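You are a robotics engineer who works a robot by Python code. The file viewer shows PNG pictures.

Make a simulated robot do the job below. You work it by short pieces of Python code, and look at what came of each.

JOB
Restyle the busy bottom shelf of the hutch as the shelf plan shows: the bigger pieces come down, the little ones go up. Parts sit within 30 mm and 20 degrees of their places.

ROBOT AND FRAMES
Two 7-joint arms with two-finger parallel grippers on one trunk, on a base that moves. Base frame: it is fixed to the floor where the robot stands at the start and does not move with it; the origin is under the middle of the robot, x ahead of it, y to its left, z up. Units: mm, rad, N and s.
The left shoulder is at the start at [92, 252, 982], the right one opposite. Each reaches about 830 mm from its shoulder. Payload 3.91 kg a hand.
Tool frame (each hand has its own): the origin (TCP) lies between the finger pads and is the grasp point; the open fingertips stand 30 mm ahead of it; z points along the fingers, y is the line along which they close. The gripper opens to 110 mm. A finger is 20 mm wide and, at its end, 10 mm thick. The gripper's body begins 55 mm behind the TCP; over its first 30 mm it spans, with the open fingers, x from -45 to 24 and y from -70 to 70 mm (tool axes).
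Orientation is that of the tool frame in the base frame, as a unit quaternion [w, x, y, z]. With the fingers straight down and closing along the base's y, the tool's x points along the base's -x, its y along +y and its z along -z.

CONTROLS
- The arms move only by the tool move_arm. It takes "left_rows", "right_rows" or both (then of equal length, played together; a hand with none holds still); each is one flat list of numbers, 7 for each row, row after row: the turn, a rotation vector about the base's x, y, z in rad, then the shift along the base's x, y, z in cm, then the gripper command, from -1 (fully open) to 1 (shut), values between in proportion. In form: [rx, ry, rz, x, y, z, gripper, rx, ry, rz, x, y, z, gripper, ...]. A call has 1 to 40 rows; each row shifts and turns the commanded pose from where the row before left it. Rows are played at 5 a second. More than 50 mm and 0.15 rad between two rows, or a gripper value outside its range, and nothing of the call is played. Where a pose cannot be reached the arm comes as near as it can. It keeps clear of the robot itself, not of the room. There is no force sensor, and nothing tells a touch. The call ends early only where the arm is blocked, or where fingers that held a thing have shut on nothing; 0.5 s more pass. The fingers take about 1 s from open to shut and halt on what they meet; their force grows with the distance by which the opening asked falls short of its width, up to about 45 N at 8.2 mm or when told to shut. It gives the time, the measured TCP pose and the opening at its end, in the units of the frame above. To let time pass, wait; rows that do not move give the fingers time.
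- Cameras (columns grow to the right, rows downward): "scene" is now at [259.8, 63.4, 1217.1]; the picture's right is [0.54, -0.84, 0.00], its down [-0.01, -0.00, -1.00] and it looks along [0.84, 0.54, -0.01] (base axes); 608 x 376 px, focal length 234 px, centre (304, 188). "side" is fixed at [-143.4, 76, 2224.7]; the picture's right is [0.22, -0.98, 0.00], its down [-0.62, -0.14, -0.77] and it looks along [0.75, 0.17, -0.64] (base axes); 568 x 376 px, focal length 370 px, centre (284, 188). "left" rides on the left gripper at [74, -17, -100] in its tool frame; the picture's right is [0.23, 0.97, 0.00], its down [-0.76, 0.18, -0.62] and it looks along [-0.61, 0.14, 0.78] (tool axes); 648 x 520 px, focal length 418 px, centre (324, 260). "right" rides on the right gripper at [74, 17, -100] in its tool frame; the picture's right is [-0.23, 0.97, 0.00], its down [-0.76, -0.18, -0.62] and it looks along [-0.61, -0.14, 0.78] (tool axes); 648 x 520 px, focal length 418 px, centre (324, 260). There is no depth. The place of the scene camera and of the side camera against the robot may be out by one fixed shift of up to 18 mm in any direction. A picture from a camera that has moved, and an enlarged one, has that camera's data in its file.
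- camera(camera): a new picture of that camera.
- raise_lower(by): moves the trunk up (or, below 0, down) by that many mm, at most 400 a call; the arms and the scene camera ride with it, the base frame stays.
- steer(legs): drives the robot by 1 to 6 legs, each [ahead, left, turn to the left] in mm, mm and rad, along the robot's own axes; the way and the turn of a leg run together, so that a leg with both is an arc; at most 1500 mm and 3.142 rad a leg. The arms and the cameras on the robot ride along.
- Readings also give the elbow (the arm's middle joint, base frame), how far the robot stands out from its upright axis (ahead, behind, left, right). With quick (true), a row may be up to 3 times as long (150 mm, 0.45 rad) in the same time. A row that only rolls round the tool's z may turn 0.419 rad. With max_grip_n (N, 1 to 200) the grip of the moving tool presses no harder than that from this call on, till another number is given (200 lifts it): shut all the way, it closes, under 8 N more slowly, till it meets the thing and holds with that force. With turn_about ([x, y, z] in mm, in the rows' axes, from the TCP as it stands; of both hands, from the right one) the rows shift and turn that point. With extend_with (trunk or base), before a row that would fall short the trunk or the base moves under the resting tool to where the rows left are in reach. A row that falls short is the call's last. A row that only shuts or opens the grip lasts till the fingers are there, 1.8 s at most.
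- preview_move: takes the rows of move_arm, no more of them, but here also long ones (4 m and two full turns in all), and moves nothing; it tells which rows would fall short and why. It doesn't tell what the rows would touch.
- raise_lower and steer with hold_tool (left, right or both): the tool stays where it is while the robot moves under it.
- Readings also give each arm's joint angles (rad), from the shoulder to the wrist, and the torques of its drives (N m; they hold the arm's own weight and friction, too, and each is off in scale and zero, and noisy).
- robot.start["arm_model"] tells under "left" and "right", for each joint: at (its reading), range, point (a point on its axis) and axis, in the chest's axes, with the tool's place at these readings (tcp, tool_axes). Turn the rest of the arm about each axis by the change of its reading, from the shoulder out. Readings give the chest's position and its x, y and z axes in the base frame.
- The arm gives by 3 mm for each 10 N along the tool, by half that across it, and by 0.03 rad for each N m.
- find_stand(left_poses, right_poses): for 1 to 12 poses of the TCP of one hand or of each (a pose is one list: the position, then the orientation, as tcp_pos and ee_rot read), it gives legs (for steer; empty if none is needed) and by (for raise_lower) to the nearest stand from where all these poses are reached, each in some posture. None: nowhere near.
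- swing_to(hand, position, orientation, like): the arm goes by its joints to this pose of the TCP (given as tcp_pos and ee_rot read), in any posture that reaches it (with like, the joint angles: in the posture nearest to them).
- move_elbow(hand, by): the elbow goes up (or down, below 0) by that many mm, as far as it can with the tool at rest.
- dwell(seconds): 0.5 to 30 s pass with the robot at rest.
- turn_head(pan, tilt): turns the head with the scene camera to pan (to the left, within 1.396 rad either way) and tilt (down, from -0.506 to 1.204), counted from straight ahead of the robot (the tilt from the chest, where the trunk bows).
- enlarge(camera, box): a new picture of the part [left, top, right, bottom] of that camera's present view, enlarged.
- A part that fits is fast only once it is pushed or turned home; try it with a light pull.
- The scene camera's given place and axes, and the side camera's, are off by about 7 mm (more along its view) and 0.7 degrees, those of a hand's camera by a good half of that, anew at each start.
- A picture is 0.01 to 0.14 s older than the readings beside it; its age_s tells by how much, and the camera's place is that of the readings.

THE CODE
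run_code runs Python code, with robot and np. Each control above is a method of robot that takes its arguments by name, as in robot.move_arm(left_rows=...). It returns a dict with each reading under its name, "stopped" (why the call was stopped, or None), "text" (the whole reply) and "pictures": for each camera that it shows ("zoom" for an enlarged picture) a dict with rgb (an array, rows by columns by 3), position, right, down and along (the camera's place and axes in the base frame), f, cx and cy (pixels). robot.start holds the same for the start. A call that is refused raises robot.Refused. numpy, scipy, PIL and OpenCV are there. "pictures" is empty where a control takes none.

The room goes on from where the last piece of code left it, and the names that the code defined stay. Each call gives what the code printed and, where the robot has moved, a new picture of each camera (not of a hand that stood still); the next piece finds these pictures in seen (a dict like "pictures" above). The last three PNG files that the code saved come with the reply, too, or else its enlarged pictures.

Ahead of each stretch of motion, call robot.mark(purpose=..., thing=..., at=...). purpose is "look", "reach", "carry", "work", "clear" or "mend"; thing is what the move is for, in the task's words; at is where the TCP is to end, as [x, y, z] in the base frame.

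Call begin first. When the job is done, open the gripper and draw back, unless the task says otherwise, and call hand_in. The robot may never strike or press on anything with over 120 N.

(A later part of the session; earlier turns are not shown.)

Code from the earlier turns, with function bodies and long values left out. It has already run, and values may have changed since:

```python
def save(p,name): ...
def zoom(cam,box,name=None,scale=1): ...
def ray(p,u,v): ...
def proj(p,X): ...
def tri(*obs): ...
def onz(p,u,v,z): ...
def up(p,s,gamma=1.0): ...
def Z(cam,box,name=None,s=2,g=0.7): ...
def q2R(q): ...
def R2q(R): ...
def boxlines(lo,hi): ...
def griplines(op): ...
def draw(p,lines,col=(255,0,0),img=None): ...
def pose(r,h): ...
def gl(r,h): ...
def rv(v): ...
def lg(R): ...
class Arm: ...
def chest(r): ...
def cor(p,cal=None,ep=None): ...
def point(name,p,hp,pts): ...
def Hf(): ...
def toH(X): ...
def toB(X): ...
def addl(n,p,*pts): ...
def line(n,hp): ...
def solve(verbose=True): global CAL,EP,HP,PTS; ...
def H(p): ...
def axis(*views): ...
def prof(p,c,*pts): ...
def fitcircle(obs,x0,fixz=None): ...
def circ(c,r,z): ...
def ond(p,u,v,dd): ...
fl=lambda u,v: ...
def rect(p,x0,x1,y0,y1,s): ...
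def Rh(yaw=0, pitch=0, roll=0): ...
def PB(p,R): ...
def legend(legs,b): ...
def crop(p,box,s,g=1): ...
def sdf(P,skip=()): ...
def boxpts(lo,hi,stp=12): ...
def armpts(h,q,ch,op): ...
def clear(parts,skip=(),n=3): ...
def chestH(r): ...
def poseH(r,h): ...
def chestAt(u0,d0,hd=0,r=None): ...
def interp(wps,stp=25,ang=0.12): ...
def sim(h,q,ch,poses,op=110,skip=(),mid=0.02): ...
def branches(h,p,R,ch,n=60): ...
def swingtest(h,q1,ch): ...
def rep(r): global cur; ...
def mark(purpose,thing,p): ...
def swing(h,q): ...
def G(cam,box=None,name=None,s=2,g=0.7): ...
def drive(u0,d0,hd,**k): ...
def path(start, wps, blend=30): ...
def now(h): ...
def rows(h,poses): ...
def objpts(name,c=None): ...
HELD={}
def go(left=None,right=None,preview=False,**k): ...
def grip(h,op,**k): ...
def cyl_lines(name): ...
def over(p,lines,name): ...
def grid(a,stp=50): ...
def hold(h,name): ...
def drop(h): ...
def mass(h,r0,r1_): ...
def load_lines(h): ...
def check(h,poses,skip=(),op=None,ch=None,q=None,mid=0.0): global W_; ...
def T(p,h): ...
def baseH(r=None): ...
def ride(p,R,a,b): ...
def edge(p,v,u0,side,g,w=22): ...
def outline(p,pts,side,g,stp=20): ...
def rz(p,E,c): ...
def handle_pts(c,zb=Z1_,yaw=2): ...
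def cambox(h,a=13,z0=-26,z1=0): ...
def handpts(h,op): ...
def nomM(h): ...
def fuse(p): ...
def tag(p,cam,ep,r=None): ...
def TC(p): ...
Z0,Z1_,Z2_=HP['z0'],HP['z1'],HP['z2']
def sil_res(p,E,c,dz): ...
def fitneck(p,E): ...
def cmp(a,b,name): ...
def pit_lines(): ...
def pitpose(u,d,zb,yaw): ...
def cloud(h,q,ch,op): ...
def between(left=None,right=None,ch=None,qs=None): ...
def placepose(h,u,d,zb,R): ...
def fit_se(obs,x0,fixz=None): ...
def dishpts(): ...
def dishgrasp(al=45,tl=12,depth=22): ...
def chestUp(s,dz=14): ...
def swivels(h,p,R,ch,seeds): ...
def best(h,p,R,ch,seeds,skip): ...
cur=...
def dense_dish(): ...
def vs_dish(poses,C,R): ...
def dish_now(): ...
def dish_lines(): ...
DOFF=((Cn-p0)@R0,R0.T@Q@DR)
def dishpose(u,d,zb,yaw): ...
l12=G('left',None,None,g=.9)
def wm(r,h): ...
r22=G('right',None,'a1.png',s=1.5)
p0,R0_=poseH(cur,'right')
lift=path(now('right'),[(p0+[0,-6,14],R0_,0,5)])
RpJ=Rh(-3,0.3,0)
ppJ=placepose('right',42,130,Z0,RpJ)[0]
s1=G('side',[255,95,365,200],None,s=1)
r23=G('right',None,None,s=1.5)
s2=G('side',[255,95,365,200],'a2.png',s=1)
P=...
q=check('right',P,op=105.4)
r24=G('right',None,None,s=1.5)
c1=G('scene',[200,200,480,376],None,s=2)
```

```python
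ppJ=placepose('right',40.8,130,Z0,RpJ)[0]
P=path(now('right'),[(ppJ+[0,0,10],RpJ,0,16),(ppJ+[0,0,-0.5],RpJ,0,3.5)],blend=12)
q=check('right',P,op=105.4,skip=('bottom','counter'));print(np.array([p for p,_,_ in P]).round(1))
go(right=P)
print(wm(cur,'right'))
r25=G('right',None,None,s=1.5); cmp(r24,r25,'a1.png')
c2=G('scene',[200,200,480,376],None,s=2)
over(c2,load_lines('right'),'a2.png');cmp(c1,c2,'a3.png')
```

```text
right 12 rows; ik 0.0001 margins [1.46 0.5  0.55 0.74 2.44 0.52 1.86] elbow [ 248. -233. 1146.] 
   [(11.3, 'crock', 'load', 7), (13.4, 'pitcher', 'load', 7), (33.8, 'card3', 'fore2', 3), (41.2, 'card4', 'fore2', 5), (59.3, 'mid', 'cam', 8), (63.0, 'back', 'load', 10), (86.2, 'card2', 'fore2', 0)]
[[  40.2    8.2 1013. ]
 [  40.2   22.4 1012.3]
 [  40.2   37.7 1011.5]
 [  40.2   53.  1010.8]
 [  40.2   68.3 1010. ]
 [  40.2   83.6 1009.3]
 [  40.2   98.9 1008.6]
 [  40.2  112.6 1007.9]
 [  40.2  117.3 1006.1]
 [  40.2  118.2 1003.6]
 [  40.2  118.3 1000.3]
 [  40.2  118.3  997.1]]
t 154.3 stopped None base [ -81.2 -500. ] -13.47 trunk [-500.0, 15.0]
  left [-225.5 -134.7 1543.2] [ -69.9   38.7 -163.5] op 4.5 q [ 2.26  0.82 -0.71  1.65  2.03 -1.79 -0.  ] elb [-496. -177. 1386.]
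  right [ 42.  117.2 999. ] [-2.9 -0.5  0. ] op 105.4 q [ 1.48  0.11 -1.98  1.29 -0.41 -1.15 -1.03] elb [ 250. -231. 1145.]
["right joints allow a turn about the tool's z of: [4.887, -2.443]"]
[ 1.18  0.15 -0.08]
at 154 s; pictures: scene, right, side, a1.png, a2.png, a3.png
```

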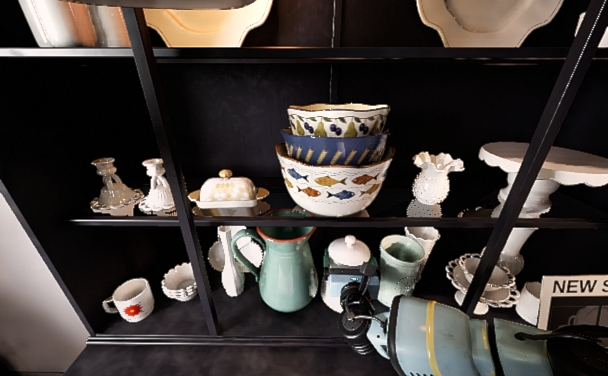

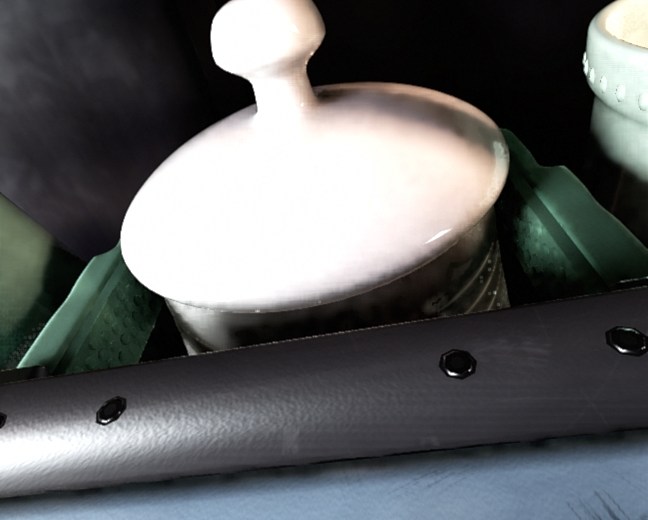

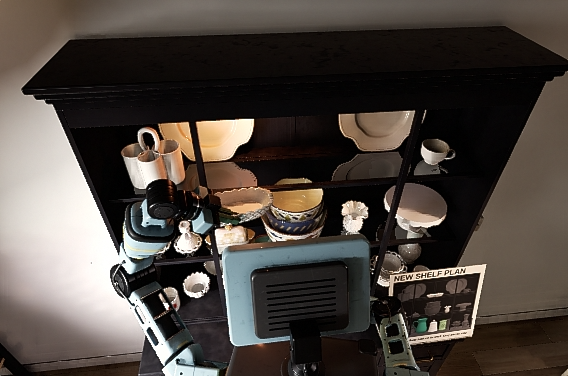

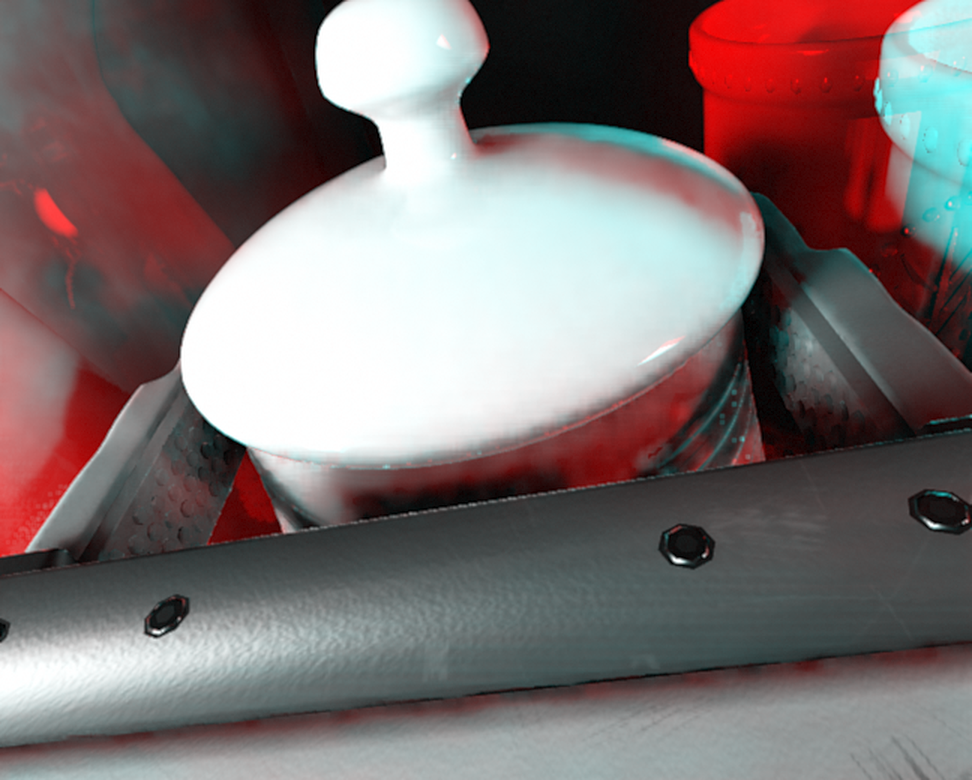

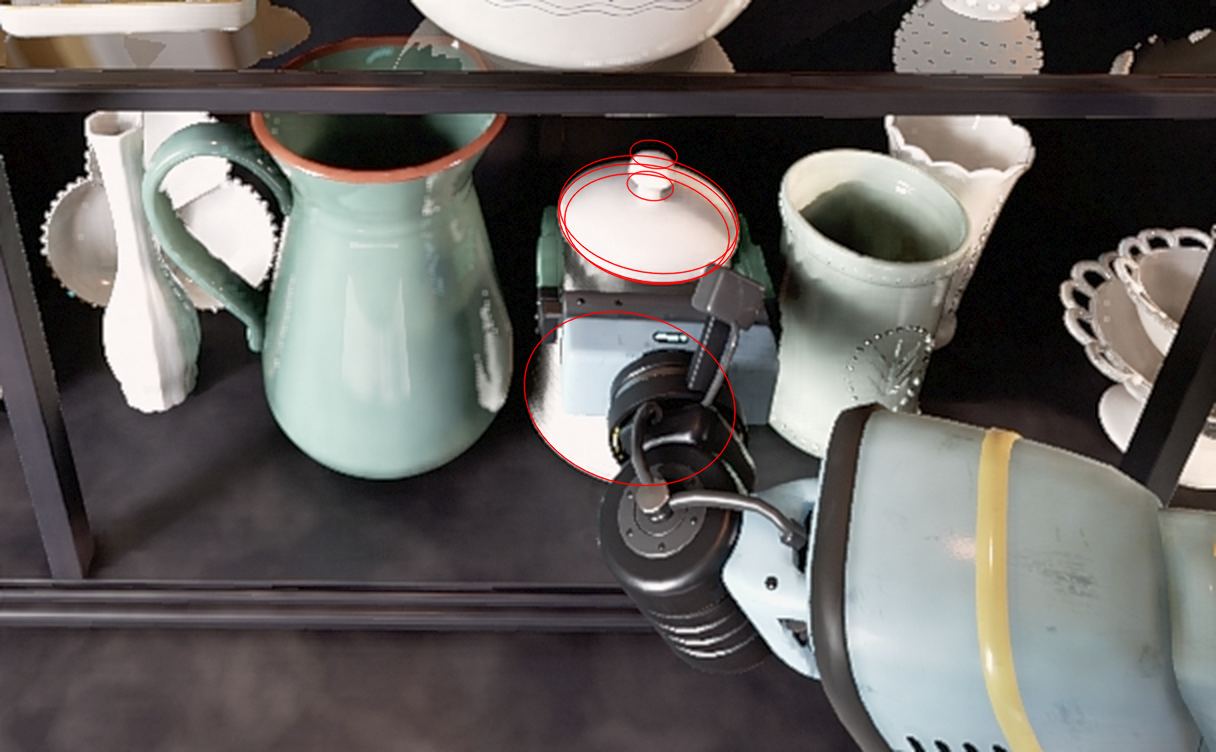

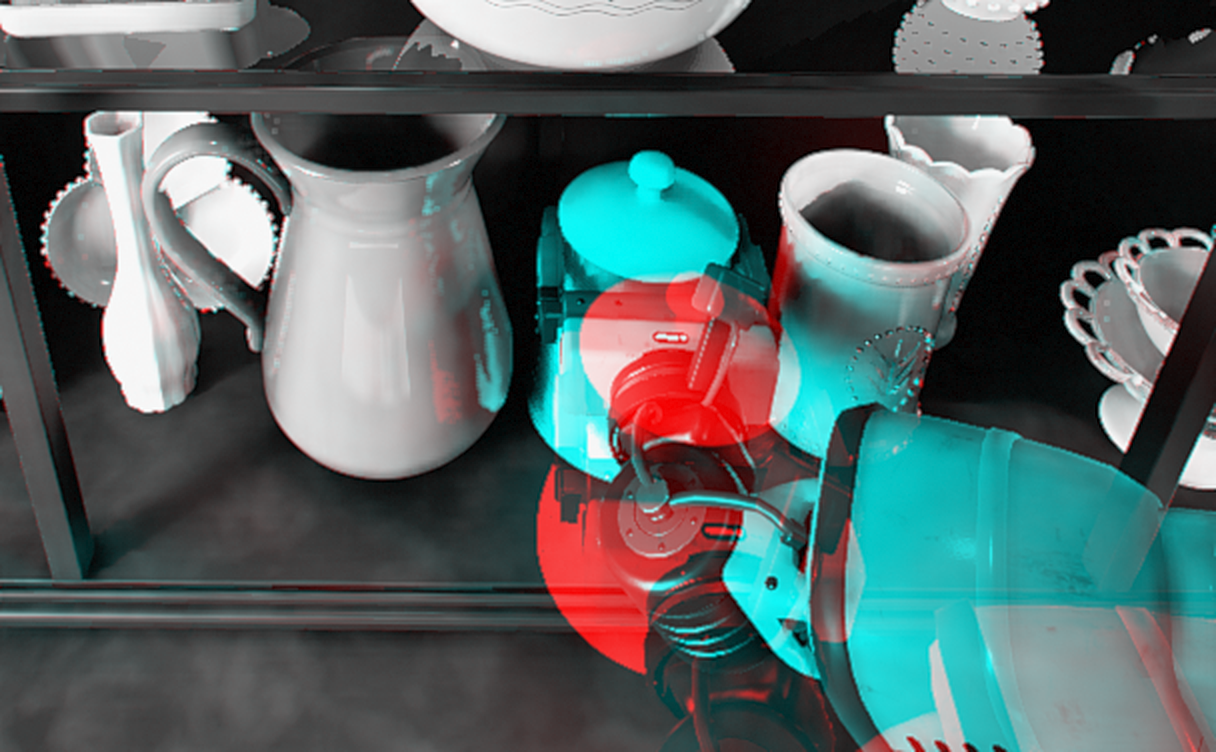

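```python
pj,Rj=poseH(cur,'right')
mark('clear','white ribbed jar',pj-Rj[:,2]*160)
drop('right')
grip('right',110)
print(wm(cur,'right'))
r26=G('right',None,'a2.png',s=1.5); cmp(r25,r26,'a1.png')
```

```text
jar at [ 42.7 130.8 861.5]
t 154.8 stopped None base [ -81.1 -499.8] -13.58 trunk [-500.0, 15.0]
  left [-224.7 -134.1 1542.2] [ -69.6   38.8 -163.3] op 4.5 q [ 2.26  0.82 -0.71  1.65  2.03 -1.79 -0.  ] elb [-497. -172. 1383.]
  right [ 43.4 118.9 994.4] [-2.8 -0.1 -0. ] op 109.8 q [ 1.48  0.11 -1.98  1.29 -0.41 -1.15 -1.03] elb [ 251. -232. 1146.]
["right joints allow a turn about the tool's z of: [4.887, -2.443]"]
[ 1.28  0.44 -0.05]
at 155 s; pictures: scene, right, side, a2.png, a1.png
```

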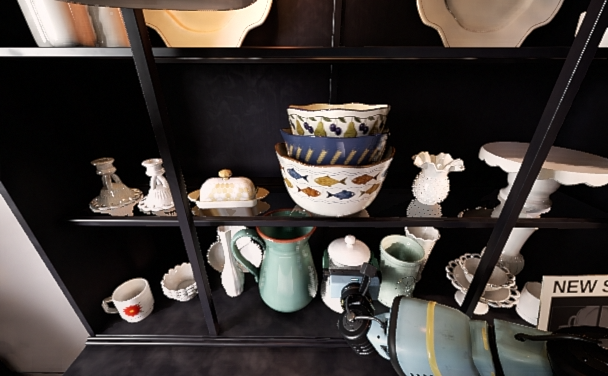

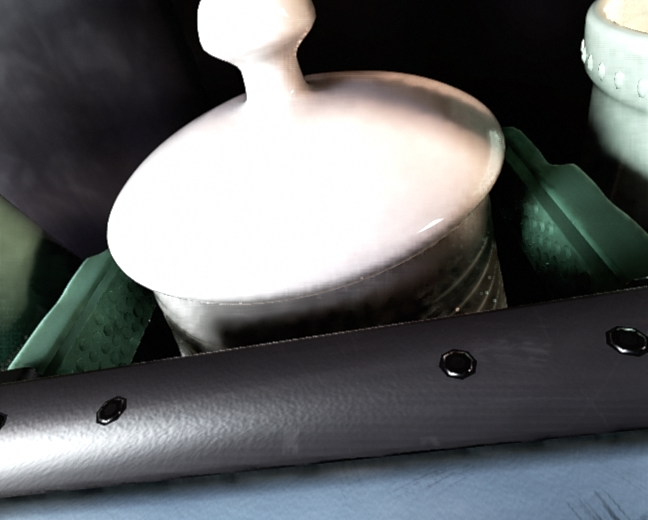

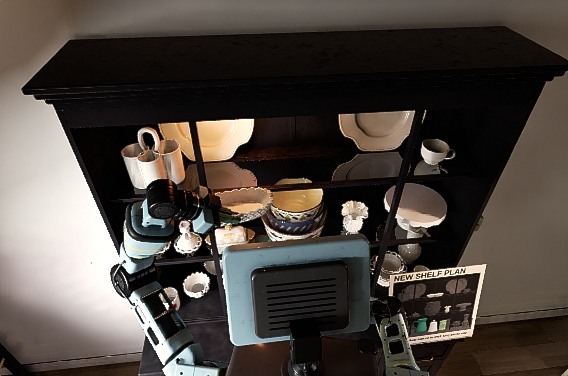

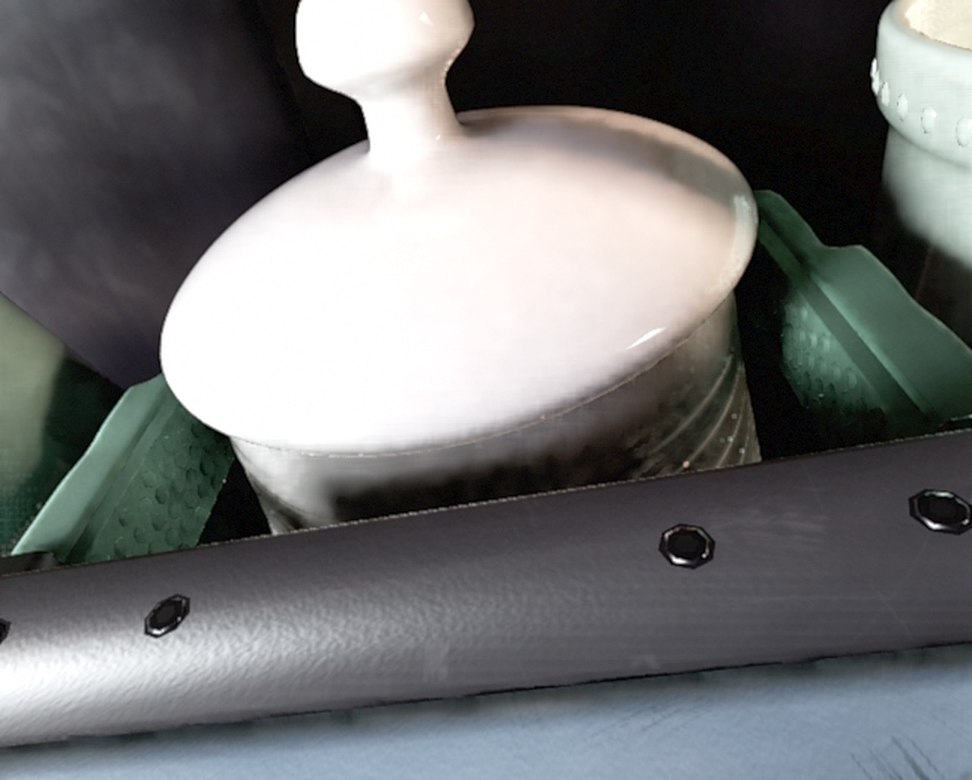

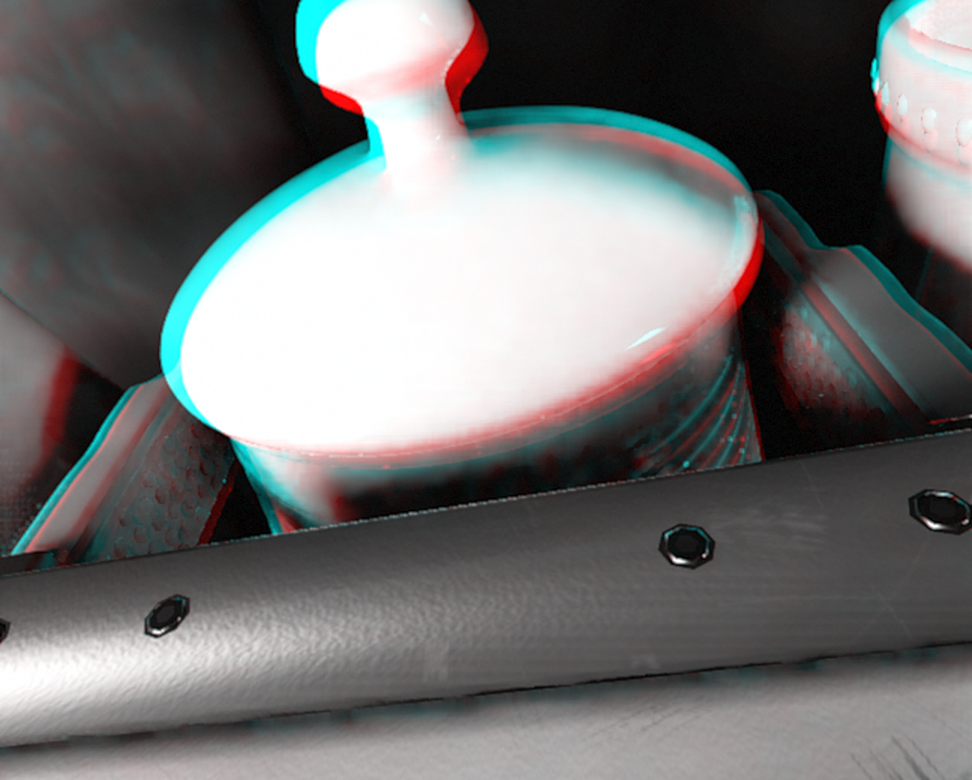

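```python
print(DOFF, dish_now())
```

```text
(array([32.314, 43.553, 37.622]), array([[-0.214, -0.631, -0.746],
       [-0.973,  0.071,  0.22 ],
       [-0.086,  0.773, -0.629]])) (array([-225.78 ,  -80.088, 1504.263]), array([[ 0.24 ,  0.971, -0.002],
       [-0.971,  0.24 , -0.005],
       [-0.004,  0.003,  1.   ]]))
at 155 s; pictures: none, as the robot has not moved
```

```python
SA=baseH();pl,Rl=poseH(cur,'left')
sk=('jar',)
for SD in [(20,-497,-13.6),(60,-497,-13.6),(85,-497,-13.6),(110,-497,-13.6),(110,-497,-18),(140,-497,-13.6),(85,-497,-20)]:
    ch=chestAt(*SD);a,Ra=ride(pl,Rl,SA,SD)
    f,Rf=dishpose(1,133,Z2_,-90)
    P=path((a,Ra,0),[(f+[0,0,20],Rf,0,25),(f,Rf,0,5)])
    print(SD,a.round(),f.round());q=check('left',P,op=5,ch=ch,skip=());print('  ',q.round(2))
    parts=armpts('left',q,ch,5);print('  ',sorted([(v[0],k,v[1]) for k,v in clear({k:v for k,v in parts.items() if k!='finger'}).items()])[:4])
```

```text
(20, -497, -13.6) [-123. -131. 1542.] [ -11.   80. 1515.]
left 16 rows; ik 0.0001 margins [0.68 0.69 1.69 0.51 0.84 0.23 2.12] elbow [-242. -128. 1408.] 
   [(0.0, 'top', 'load', 15), (11.6, 'mullL', 'fore', 7), (42.2, 'valance', 'wrist', 10), (50.4, 'plateL', 'load', 13), (55.1, 'plateR', 'load', 13), (79.0, 'back', 'load', 13), (92.5, 'bowls', 'load', 15)]
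   [ 2.22  0.34 -0.87  0.68  1.81 -1.75 -0.83]
   [(20.1, 'top', 'fore'), (24.9, 'mullL', 'fore'), (62.5, 'valance', 'wrist'), (81.5, 'plateL', 'wrist')]
(60, -497, -13.6) [ -83. -131. 1542.] [ -11.   80. 1515.]
left 16 rows; ik 0.0001 margins [0.69 0.76 1.7  0.56 0.84 0.18 2.11] elbow [-227. -128. 1403.] 
   [(0.0, 'top', 'load', 15), (23.8, 'mullL', 'fore', 7), (42.4, 'valance', 'wrist', 10), (50.4, 'plateL', 'load', 13), (55.1, 'plateR', 'load', 13), (79.0, 'back', 'load', 13), (92.5, 'bowls', 'load', 15)]
   [ 2.22  0.41 -0.85  0.72  1.83 -1.79 -0.85]
   [(18.7, 'top', 'fore'), (32.5, 'mullL', 'fore'), (62.2, 'valance', 'wrist'), (81.7, 'plateL', 'wrist')]
(85, -497, -13.6) [ -58. -131. 1542.] [ -11.   80. 1515.]
left 15 rows; ik 0.0001 margins [0.69 0.81 1.71 0.57 0.84 0.15 2.1 ] elbow [-216. -129. 1401.] 
   [(0.0, 'top', 'load', 14), (32.5, 'mullL', 'fore', 7), (41.8, 'valance', 'wrist', 9), (50.4, 'plateL', 'load', 12), (55.1, 'plateR', 'load', 12), (79.0, 'back', 'load', 12), (92.5, 'bowls', 'load', 14)]
   [ 2.22  0.45 -0.84  0.72  1.83 -1.83 -0.86]
   [(18.7, 'top', 'fore'), (38.5, 'mullL', 'fore'), (62.0, 'valance', 'wrist'), (82.0, 'plateL', 'wrist')]
(110, -497, -13.6) [ -33. -131. 1542.] [ -11.   80. 1515.]
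left 15 rows; ik 0.0001 margins [0.68 0.84 1.72 0.56 0.84 0.12 2.07] elbow [-203. -131. 1400.] 
   [(0.0, 'top', 'load', 14), (41.5, 'valance', 'wrist', 9), (42.0, 'mullL', 'fore', 7), (50.4, 'plateL', 'load', 12), (55.1, 'plateR', 'load', 12), (79.0, 'back', 'load', 12), (92.5, 'bowls', 'load', 14)]
   [ 2.22  0.49 -0.83  0.72  1.84 -1.86 -0.89]
   [(19.3, 'top', 'fore'), (45.5, 'mullL', 'fore'), (61.6, 'valance', 'wrist'), (82.3, 'plateL', 'wrist')]
(110, -497, -18) [  -5. -121. 1542.] [ -11.   80. 1515.]
left 15 rows; ik 0.0001 margins [0.71 0.97 1.74 0.73 0.84 0.11 2.18] elbow [-213. -110. 1387.] 
   [(0.0, 'top', 'load', 14), (37.4, 'mullL', 'fore', 14), (43.4, 'valance', 'wrist', 9), (50.4, 'plateL', 'load', 12), (55.1, 'plateR', 'load', 12), (79.0, 'back', 'load', 12), (92.5, 'bowls', 'load', 14)]
   [ 2.2   0.61 -0.81  0.86  1.84 -1.87 -0.8 ]
   [(7.8, 'top', 'fore'), (37.4, 'mullL', 'fore'), (63.1, 'valance', 'wrist'), (81.0, 'plateL', 'wrist')]
(140, -497, -13.6) [  -3. -131. 1542.] [ -11.   80. 1515.]
left 15 rows; ik 0.0001 margins [0.67 0.88 1.72 0.53 0.84 0.07 2.03] elbow [-186. -135. 1401.] 
   [(0.0, 'top', 'load', 14), (40.9, 'valance', 'wrist', 9), (50.4, 'plateL', 'load', 12), (54.2, 'mullL', 'fore', 7), (55.1, 'plateR', 'load', 12), (79.0, 'back', 'load', 12), (92.5, 'bowls', 'load', 14)]
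   [ 2.23  0.53 -0.83  0.69  1.84 -1.9  -0.93]
   [(20.9, 'top', 'fore'), (55.0, 'mullL', 'fore'), (61.0, 'valance', 'wrist'), (82.9, 'plateL', 'wrist')]
(85, -497, -20) [ -17. -118. 1542.] [ -11.   80. 1515.]
left 14 rows; ik 0.0001 margins [0.71 0.99 1.74 0.8  0.84 0.14 2.24] elbow [-229.  -99. 1383.] 
   [(0.0, 'top', 'load', 13), (27.5, 'mullL', 'fore', 6), (44.0, 'valance', 'wrist', 8), (50.4, 'plateL', 'load', 11), (55.1, 'plateR', 'load', 11), (79.0, 'back', 'load', 11), (92.5, 'bowls', 'load', 13)]
   [ 2.19  0.62 -0.81  0.92  1.84 -1.84 -0.74]
   [(2.5, 'top', 'fore'), (28.2, 'mullL', 'fore'), (64.1, 'valance', 'wrist'), (80.2, 'plateL', 'wrist')]
at 155 s; pictures: none, as the robot has not moved
```

```python
SD=(100,-498,-13.6)
pr,Rr=poseH(cur,'right');ax=Rr[:,2]*[1,1,0];ax/=np.linalg.norm(ax)
for pk,Rk in [([20,-90,1010],Rh(10,0,0)),([-20,-110,1010],Rh(25,0,0)),([-40,-130,1000],Rh(35,5,0)),([-20,-130,980],Rh(25,15,0)),([-60,-150,990],Rh(40,5,0))]:
    w1=pr-ax*7+[-1.2,0,2.5];w2=w1-ax*45;w3=w1-ax*125
    P=path(now('right'),[(w1,Rr,110,4),(w2,Rr,110,12),(w3,Rr,110,28),(pk,Rk,110,35)],blend=30)
    print('---',pk);q=check('right',P,skip=('jar',));print(q.round(2))
    worst={}
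    for t in np.linspace(0,1,6):
        s=np.array(SA)*(1-t)+np.array(SD)*t
        for k,v in clear(armpts('right',q,chestAt(*s),110)).items():worst[k]=min(worst.get(k,(1e9,)),v)
    print('ride',sorted([(v[0],k,v[1]) for k,v in worst.items()])[:5])
```

```text
--- [20, -90, 1010]
right 14 rows; ik 0.0001 margins [1.47 0.52 0.42 0.41 2.25 0.47 1.84] elbow [ 329. -265. 1148.] 
   [(13.9, 'crock', 'finger', 0), (25.8, 'pitcher', 'finger', 1), (30.6, 'card3', 'fore2', 5), (42.2, 'card4', 'fore2', 3), (69.5, 'mid', 'cam', 0), (76.0, 'card2', 'fore2', 8), (86.8, 'bottom', 'wrist', 0)]
[ 1.5   0.36 -2.15  2.1  -0.61 -1.53 -1.16]
ride [(11.7, 'card3', 'finger'), (13.2, 'card2', 'finger'), (55.2, 'card4', 'body'), (56.7, 'mullR', 'finger'), (74.1, 'card1', 'body')]
--- [-20, -110, 1010]
right 16 rows; ik 0.0 margins [1.42 0.52 0.36 0.39 2.14 0.49 1.86] elbow [ 329. -260. 1161.] 
   [(14.0, 'crock', 'finger', 0), (25.8, 'pitcher', 'finger', 1), (30.5, 'card3', 'fore2', 5), (42.2, 'card4', 'fore2', 3), (69.6, 'mid', 'cam', 0), (75.8, 'card2', 'fore2', 8), (86.8, 'bottom', 'wrist', 0)]
[ 1.54  0.35 -2.21  2.12 -0.72 -1.34 -1.1 ]
ride [(39.8, 'card3', 'finger'), (40.9, 'card2', 'finger'), (63.8, 'card4', 'elbow'), (75.0, 'card1', 'wrist'), (99.3, 'mullR', 'finger')]
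--- [-40, -130, 1000]
right 18 rows; ik 0.0001 margins [1.38 0.52 0.32 0.36 2.15 0.5  1.86] elbow [ 333. -259. 1174.] 
   [(14.0, 'crock', 'finger', 0), (25.8, 'pitcher', 'finger', 1), (30.6, 'card3', 'fore2', 5), (42.2, 'card4', 'fore2', 3), (69.5, 'mid', 'cam', 0), (75.9, 'card2', 'fore2', 8), (86.8, 'bottom', 'wrist', 0)]
[ 1.59  0.36 -2.24  2.15 -0.72 -1.16 -1.08]
ride [(49.9, 'card3', 'fore'), (50.0, 'card2', 'body'), (62.8, 'card4', 'elbow'), (78.1, 'card1', 'wrist'), (126.6, 'counter', 'body')]
--- [-20, -130, 980]
right 17 rows; ik 0.0001 margins [1.41 0.52 0.38 0.31 2.39 0.49 1.78] elbow [ 333. -261. 1165.] 
   [(13.9, 'crock', 'finger', 0), (25.8, 'pitcher', 'finger', 1), (30.6, 'card3', 'fore2', 5), (42.2, 'card4', 'fore2', 3), (69.5, 'mid', 'cam', 0), (76.0, 'card2', 'fore2', 8), (86.8, 'bottom', 'wrist', 0)]
[ 1.55  0.37 -2.18  2.2  -0.44 -1.27 -1.22]
ride [(40.6, 'card2', 'finger'), (42.6, 'card3', 'finger'), (64.8, 'card4', 'elbow'), (79.2, 'card1', 'body'), (110.9, 'mullR', 'finger')]
--- [-60, -150, 990]
right 19 rows; ik 0.0001 margins [1.4  0.52 0.29 0.37 2.09 0.49 1.86] elbow [ 322. -255. 1168.] 
   [(13.9, 'crock', 'finger', 0), (25.8, 'pitcher', 'finger', 1), (30.6, 'card3', 'fore2', 5), (42.2, 'card4', 'fore2', 3), (69.5, 'mid', 'cam', 0), (75.9, 'card2', 'fore2', 8), (86.8, 'bottom', 'wrist', 0)]
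[ 1.57  0.32 -2.27  2.15 -0.77 -1.13 -1.07]
ride [(51.1, 'card3', 'fore'), (57.2, 'card2', 'fore'), (58.0, 'card4', 'elbow'), (80.8, 'card1', 'wrist'), (116.6, 'counter', 'body')]
at 155 s; pictures: none, as the robot has not moved
```

```python
pk,Rk=np.array([-40,-130,1000.]),Rh(35,5,0)
w1=pr-ax*6+[-1.3,0,2.8];w2=w1-ax*45;w3=w1-ax*125
P=path(now('right'),[(w1,Rr,110,4),(w2,Rr,110,12),(w3,Rr,110,28),(pk,Rk,110,35)],blend=30)
print(np.array([p for p,_,_ in P]).round(1)[:8])
mark('clear','white ribbed jar',pk)
c2b=G('scene',[200,200,480,376],None,s=2)
go(right=P)
c3=G('scene',[200,200,480,376],None,s=2)
over(c3,cyl_lines('jar'),'a2.png');cmp(c2b,c3,'a3.png')
```

```text
[[ 42.5 115.6 995.9]
 [ 41.8 111.8 997. ]
 [ 41.3 102.1 997.2]
 [ 40.7  90.6 997.2]
 [ 40.2  79.1 997.2]
 [ 39.6  67.7 997.2]
 [ 38.8  51.6 997.2]
 [ 37.7  27.5 997.2]]
t 159.0 stopped None base [ -81.1 -499.9] -13.58 trunk [-500.0, 15.0]
  left [-226.6 -135.8 1542.2] [ -69.8   38.8 -163.4] op 4.5 q [ 2.26  0.81 -0.71  1.65  2.03 -1.79 -0.  ] elb [-500. -175. 1384.]
  right [ -41.8 -132.5 1002.2] [34.7  5.1 -0.1] op 109.8 q [ 1.55  0.39 -2.19  2.16 -0.71 -1.13 -1.13] elb [ 341. -265. 1162.]
["right joints allow a turn about the tool's z of: [5.934, -2.269]"]
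at 159 s; pictures: scene, right, side, a2.png, a3.png
```

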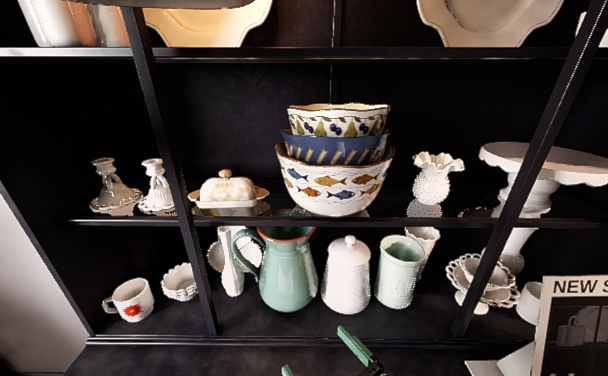

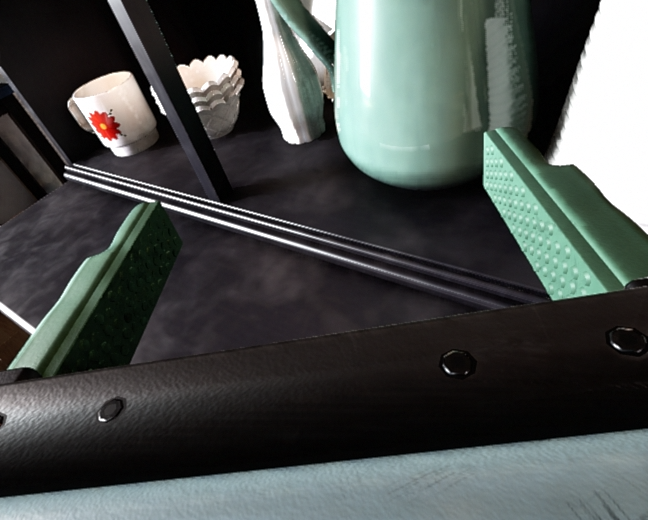

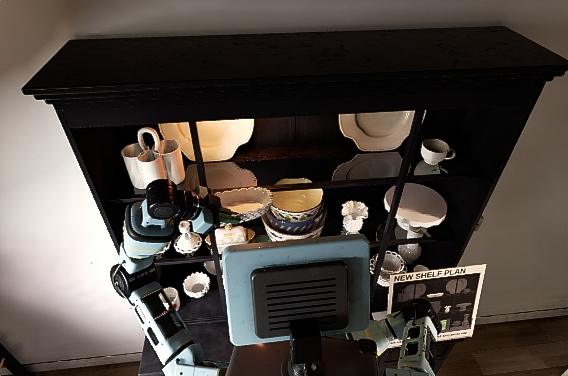

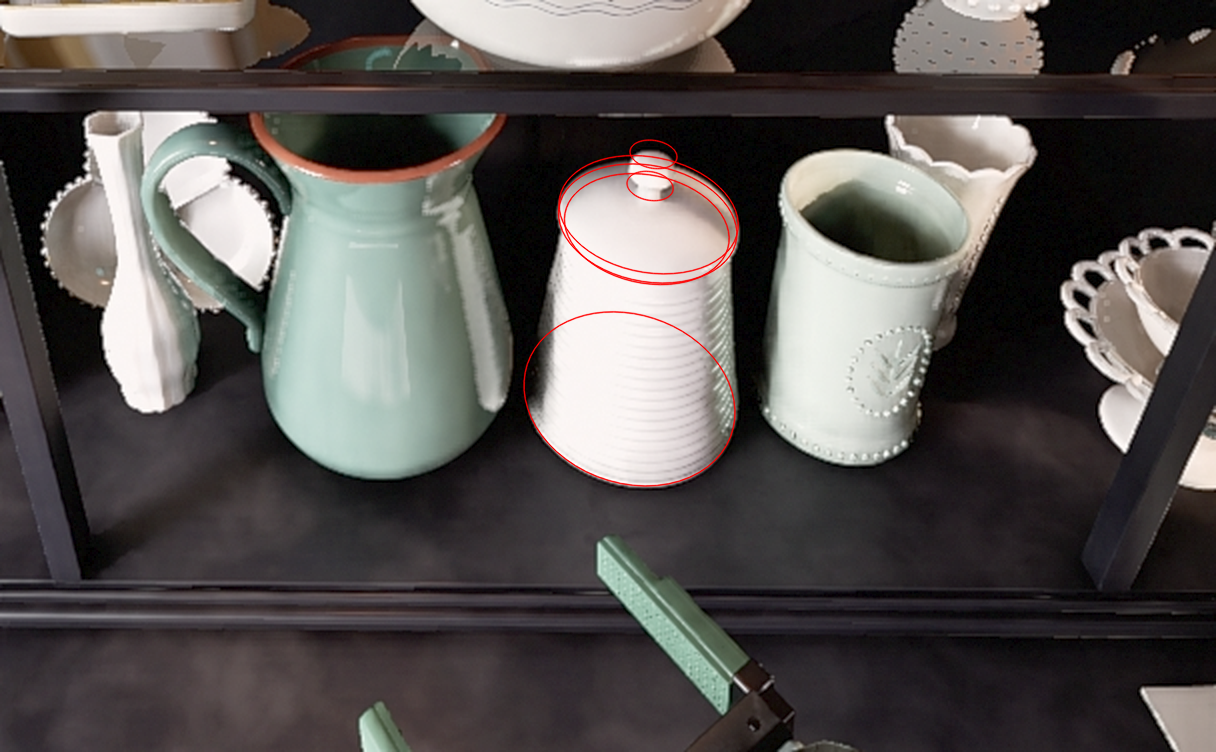

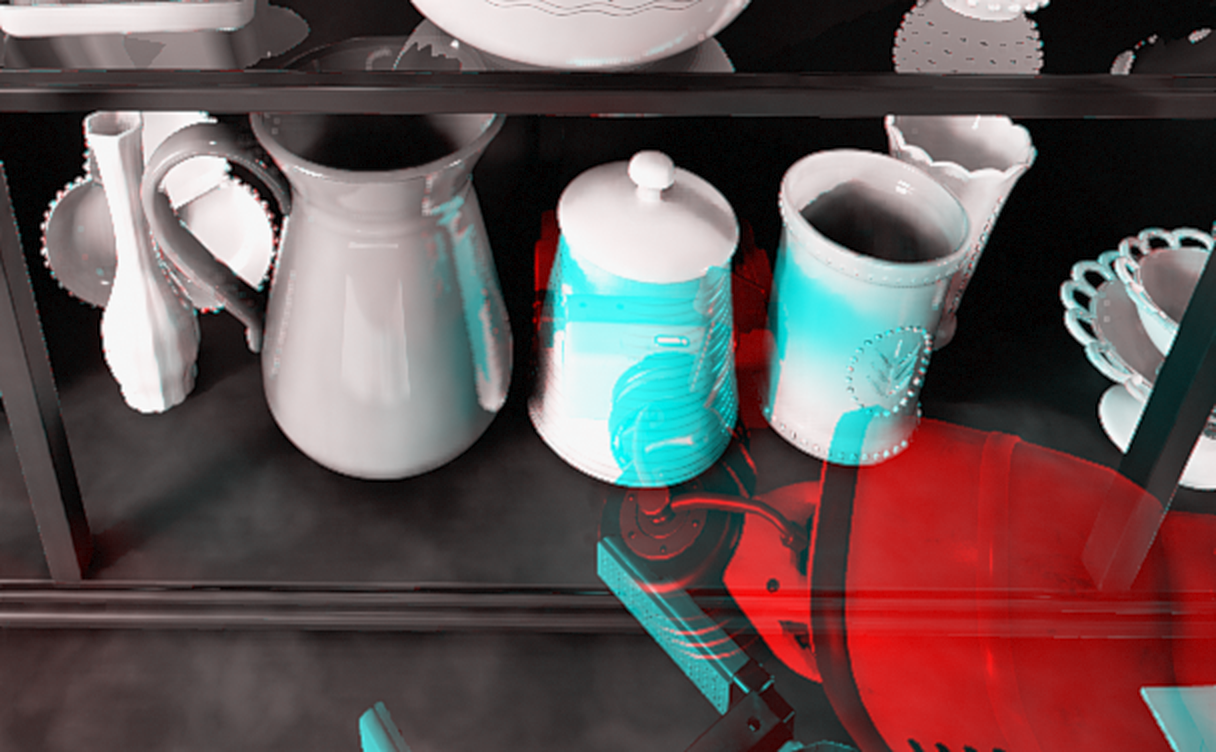

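```python
SA=baseH()
for h in('left','right'):
    q=np.array(cur[h+'_joint angles']);worst={}
    for t in np.linspace(0,1,8):
        s=np.array(SA)*(1-t)+np.array(SD)*t;ch=chestAt(*s);parts=armpts(h,q,ch,cur[h+'_opening'])
        if h in HELD:
            p,R=ride(*poseH(cur,h),SA,s);parts['load']=(HELD[h]@R.T+p,0)
        for k,v in clear(parts).items():worst[k]=min(worst.get(k,(1e9,)),v)
    print(h,'ride',sorted([(v[0],k,v[1]) for k,v in worst.items()])[:5])
l13=G('left',None,'a1.png',s=l12['rgb'].shape[1]/648); cmp(l12,l13,'a2.png')
print(H(G('scene',None,None,s=1))['position'])
```

```text
left ride [(43.2, 'mullL', 'load'), (78.6, 'top', 'load'), (118.9, 'caddy', 'load'), (124.9, 'wallL', 'elbow'), (133.2, 'valance', 'wrist')]
right ride [(52.2, 'card2', 'body'), (53.1, 'card3', 'fore'), (68.8, 'card4', 'elbow'), (80.8, 'card1', 'wrist'), (127.9, 'counter', 'body')]
[ -74.93  -362.25  1437.214]
at 159 s; pictures: a1.png, a2.png
```

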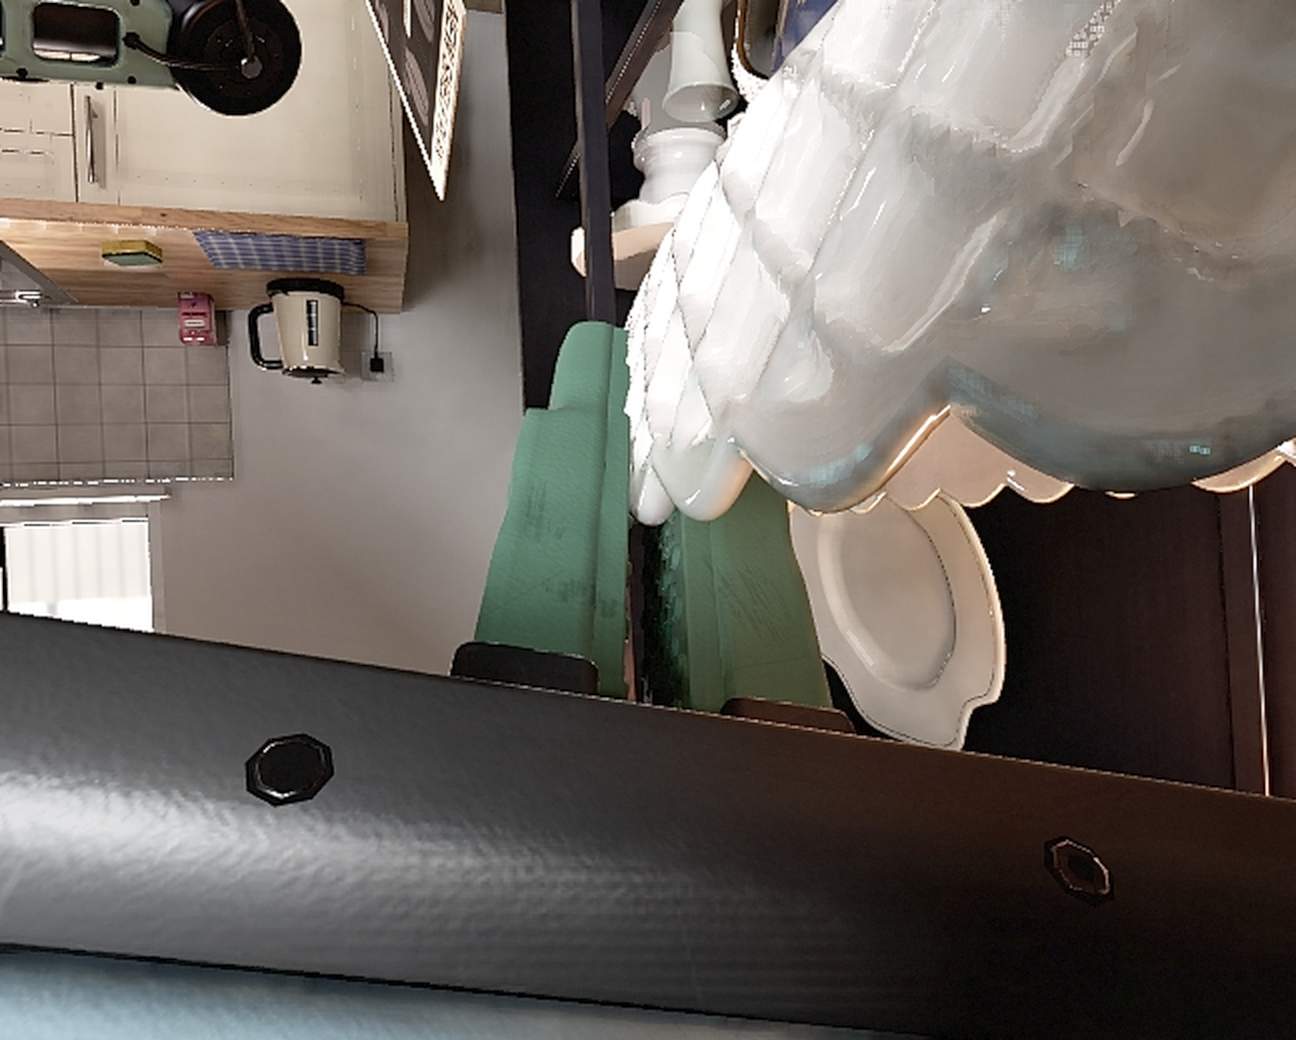

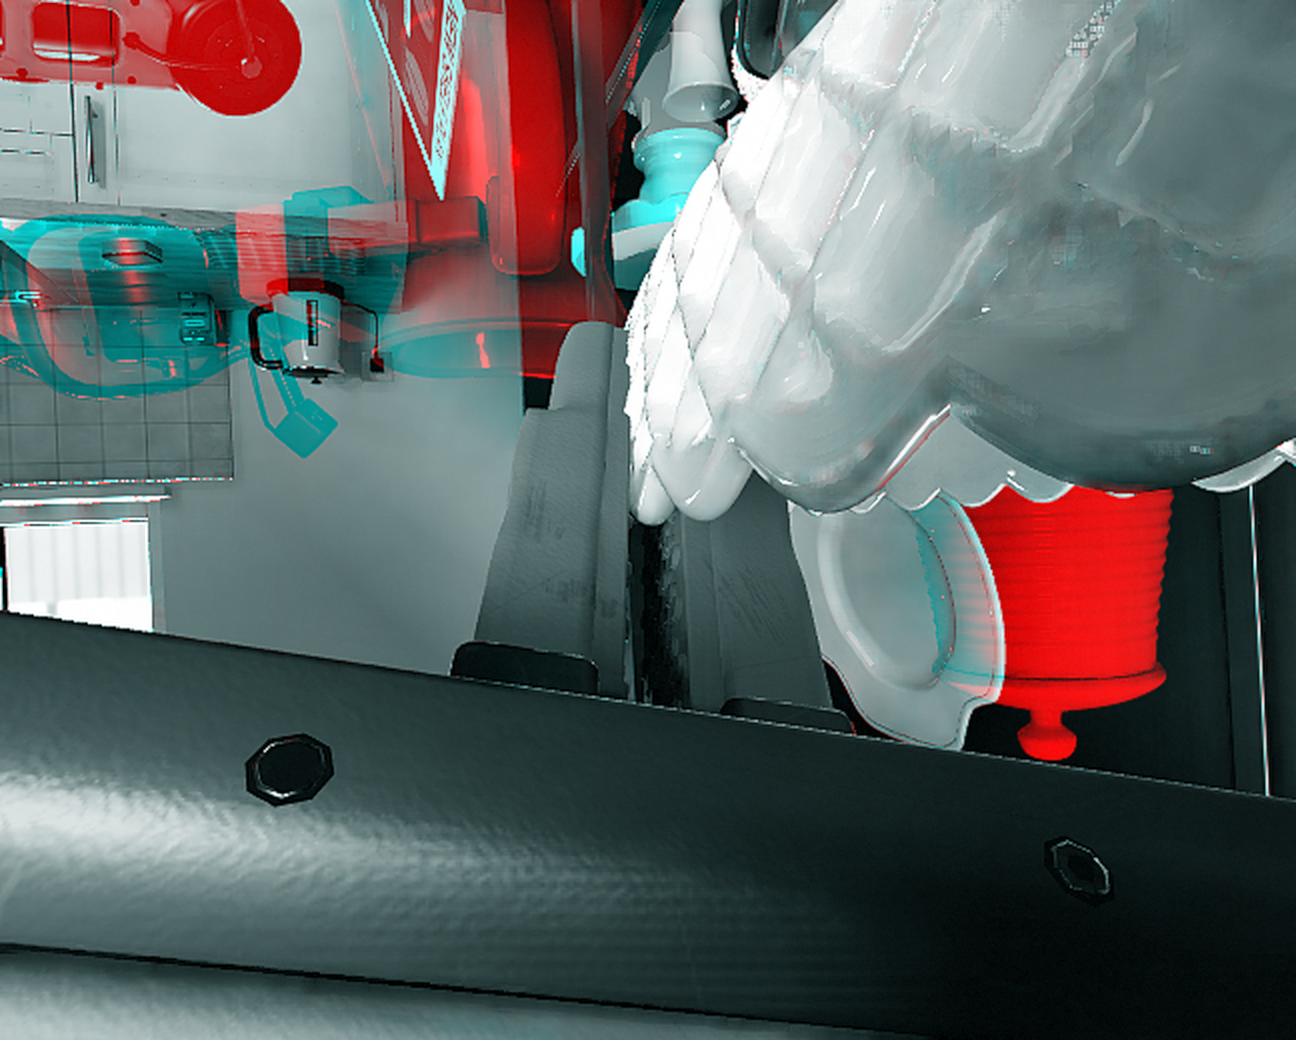

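```python
fD,RfD=dishpose(1,133,Z2_,-90)
mark('carry','long glass dish',fD)
drive(*SD)
rep(robot.turn_head(pan=0.33,tilt=0.15))
c4=G('scene',None,None,s=2);over(c4,dish_lines()+cyl_lines('jar')+cyl_lines('vase'),'a1.png')
s4=G('side',[215,120,385,250],None,s=2);over(s4,dish_lines(),'a2.png')
```

```text
t 161.6 stopped None base [  99.2 -495.1] -13.41 trunk [-500.0, 15.0]
  left [ -41.4 -131.7 1542.4] [ -69.8   38.8 -163.4] op 4.5 q [ 2.26  0.81 -0.71  1.65  2.03 -1.79 -0.  ] elb [-317. -170. 1385.]
  right [ 142.2 -129.8 1001.2] [34.8  5.  -0.1] op 109.8 q [ 1.55  0.39 -2.19  2.16 -0.71 -1.13 -1.13] elb [ 522. -263. 1162.]
t 162.8 stopped None base [  99.3 -495. ] -13.41 trunk [-500.0, 15.0]
  left [ -41.8 -131.6 1542.4] [ -69.8   38.8 -163.4] op 4.5 q [ 2.26  0.81 -0.71  1.65  2.03 -1.79 -0.  ] elb [-315. -170. 1386.]
  right [ 142.1 -129.8 1001.1] [34.8  5.1 -0. ] op 109.8 q [ 1.55  0.39 -2.19  2.16 -0.71 -1.13 -1.13] elb [ 524. -266. 1164.]
at 163 s; pictures: scene, right, left, side, a1.png, a2.png
```

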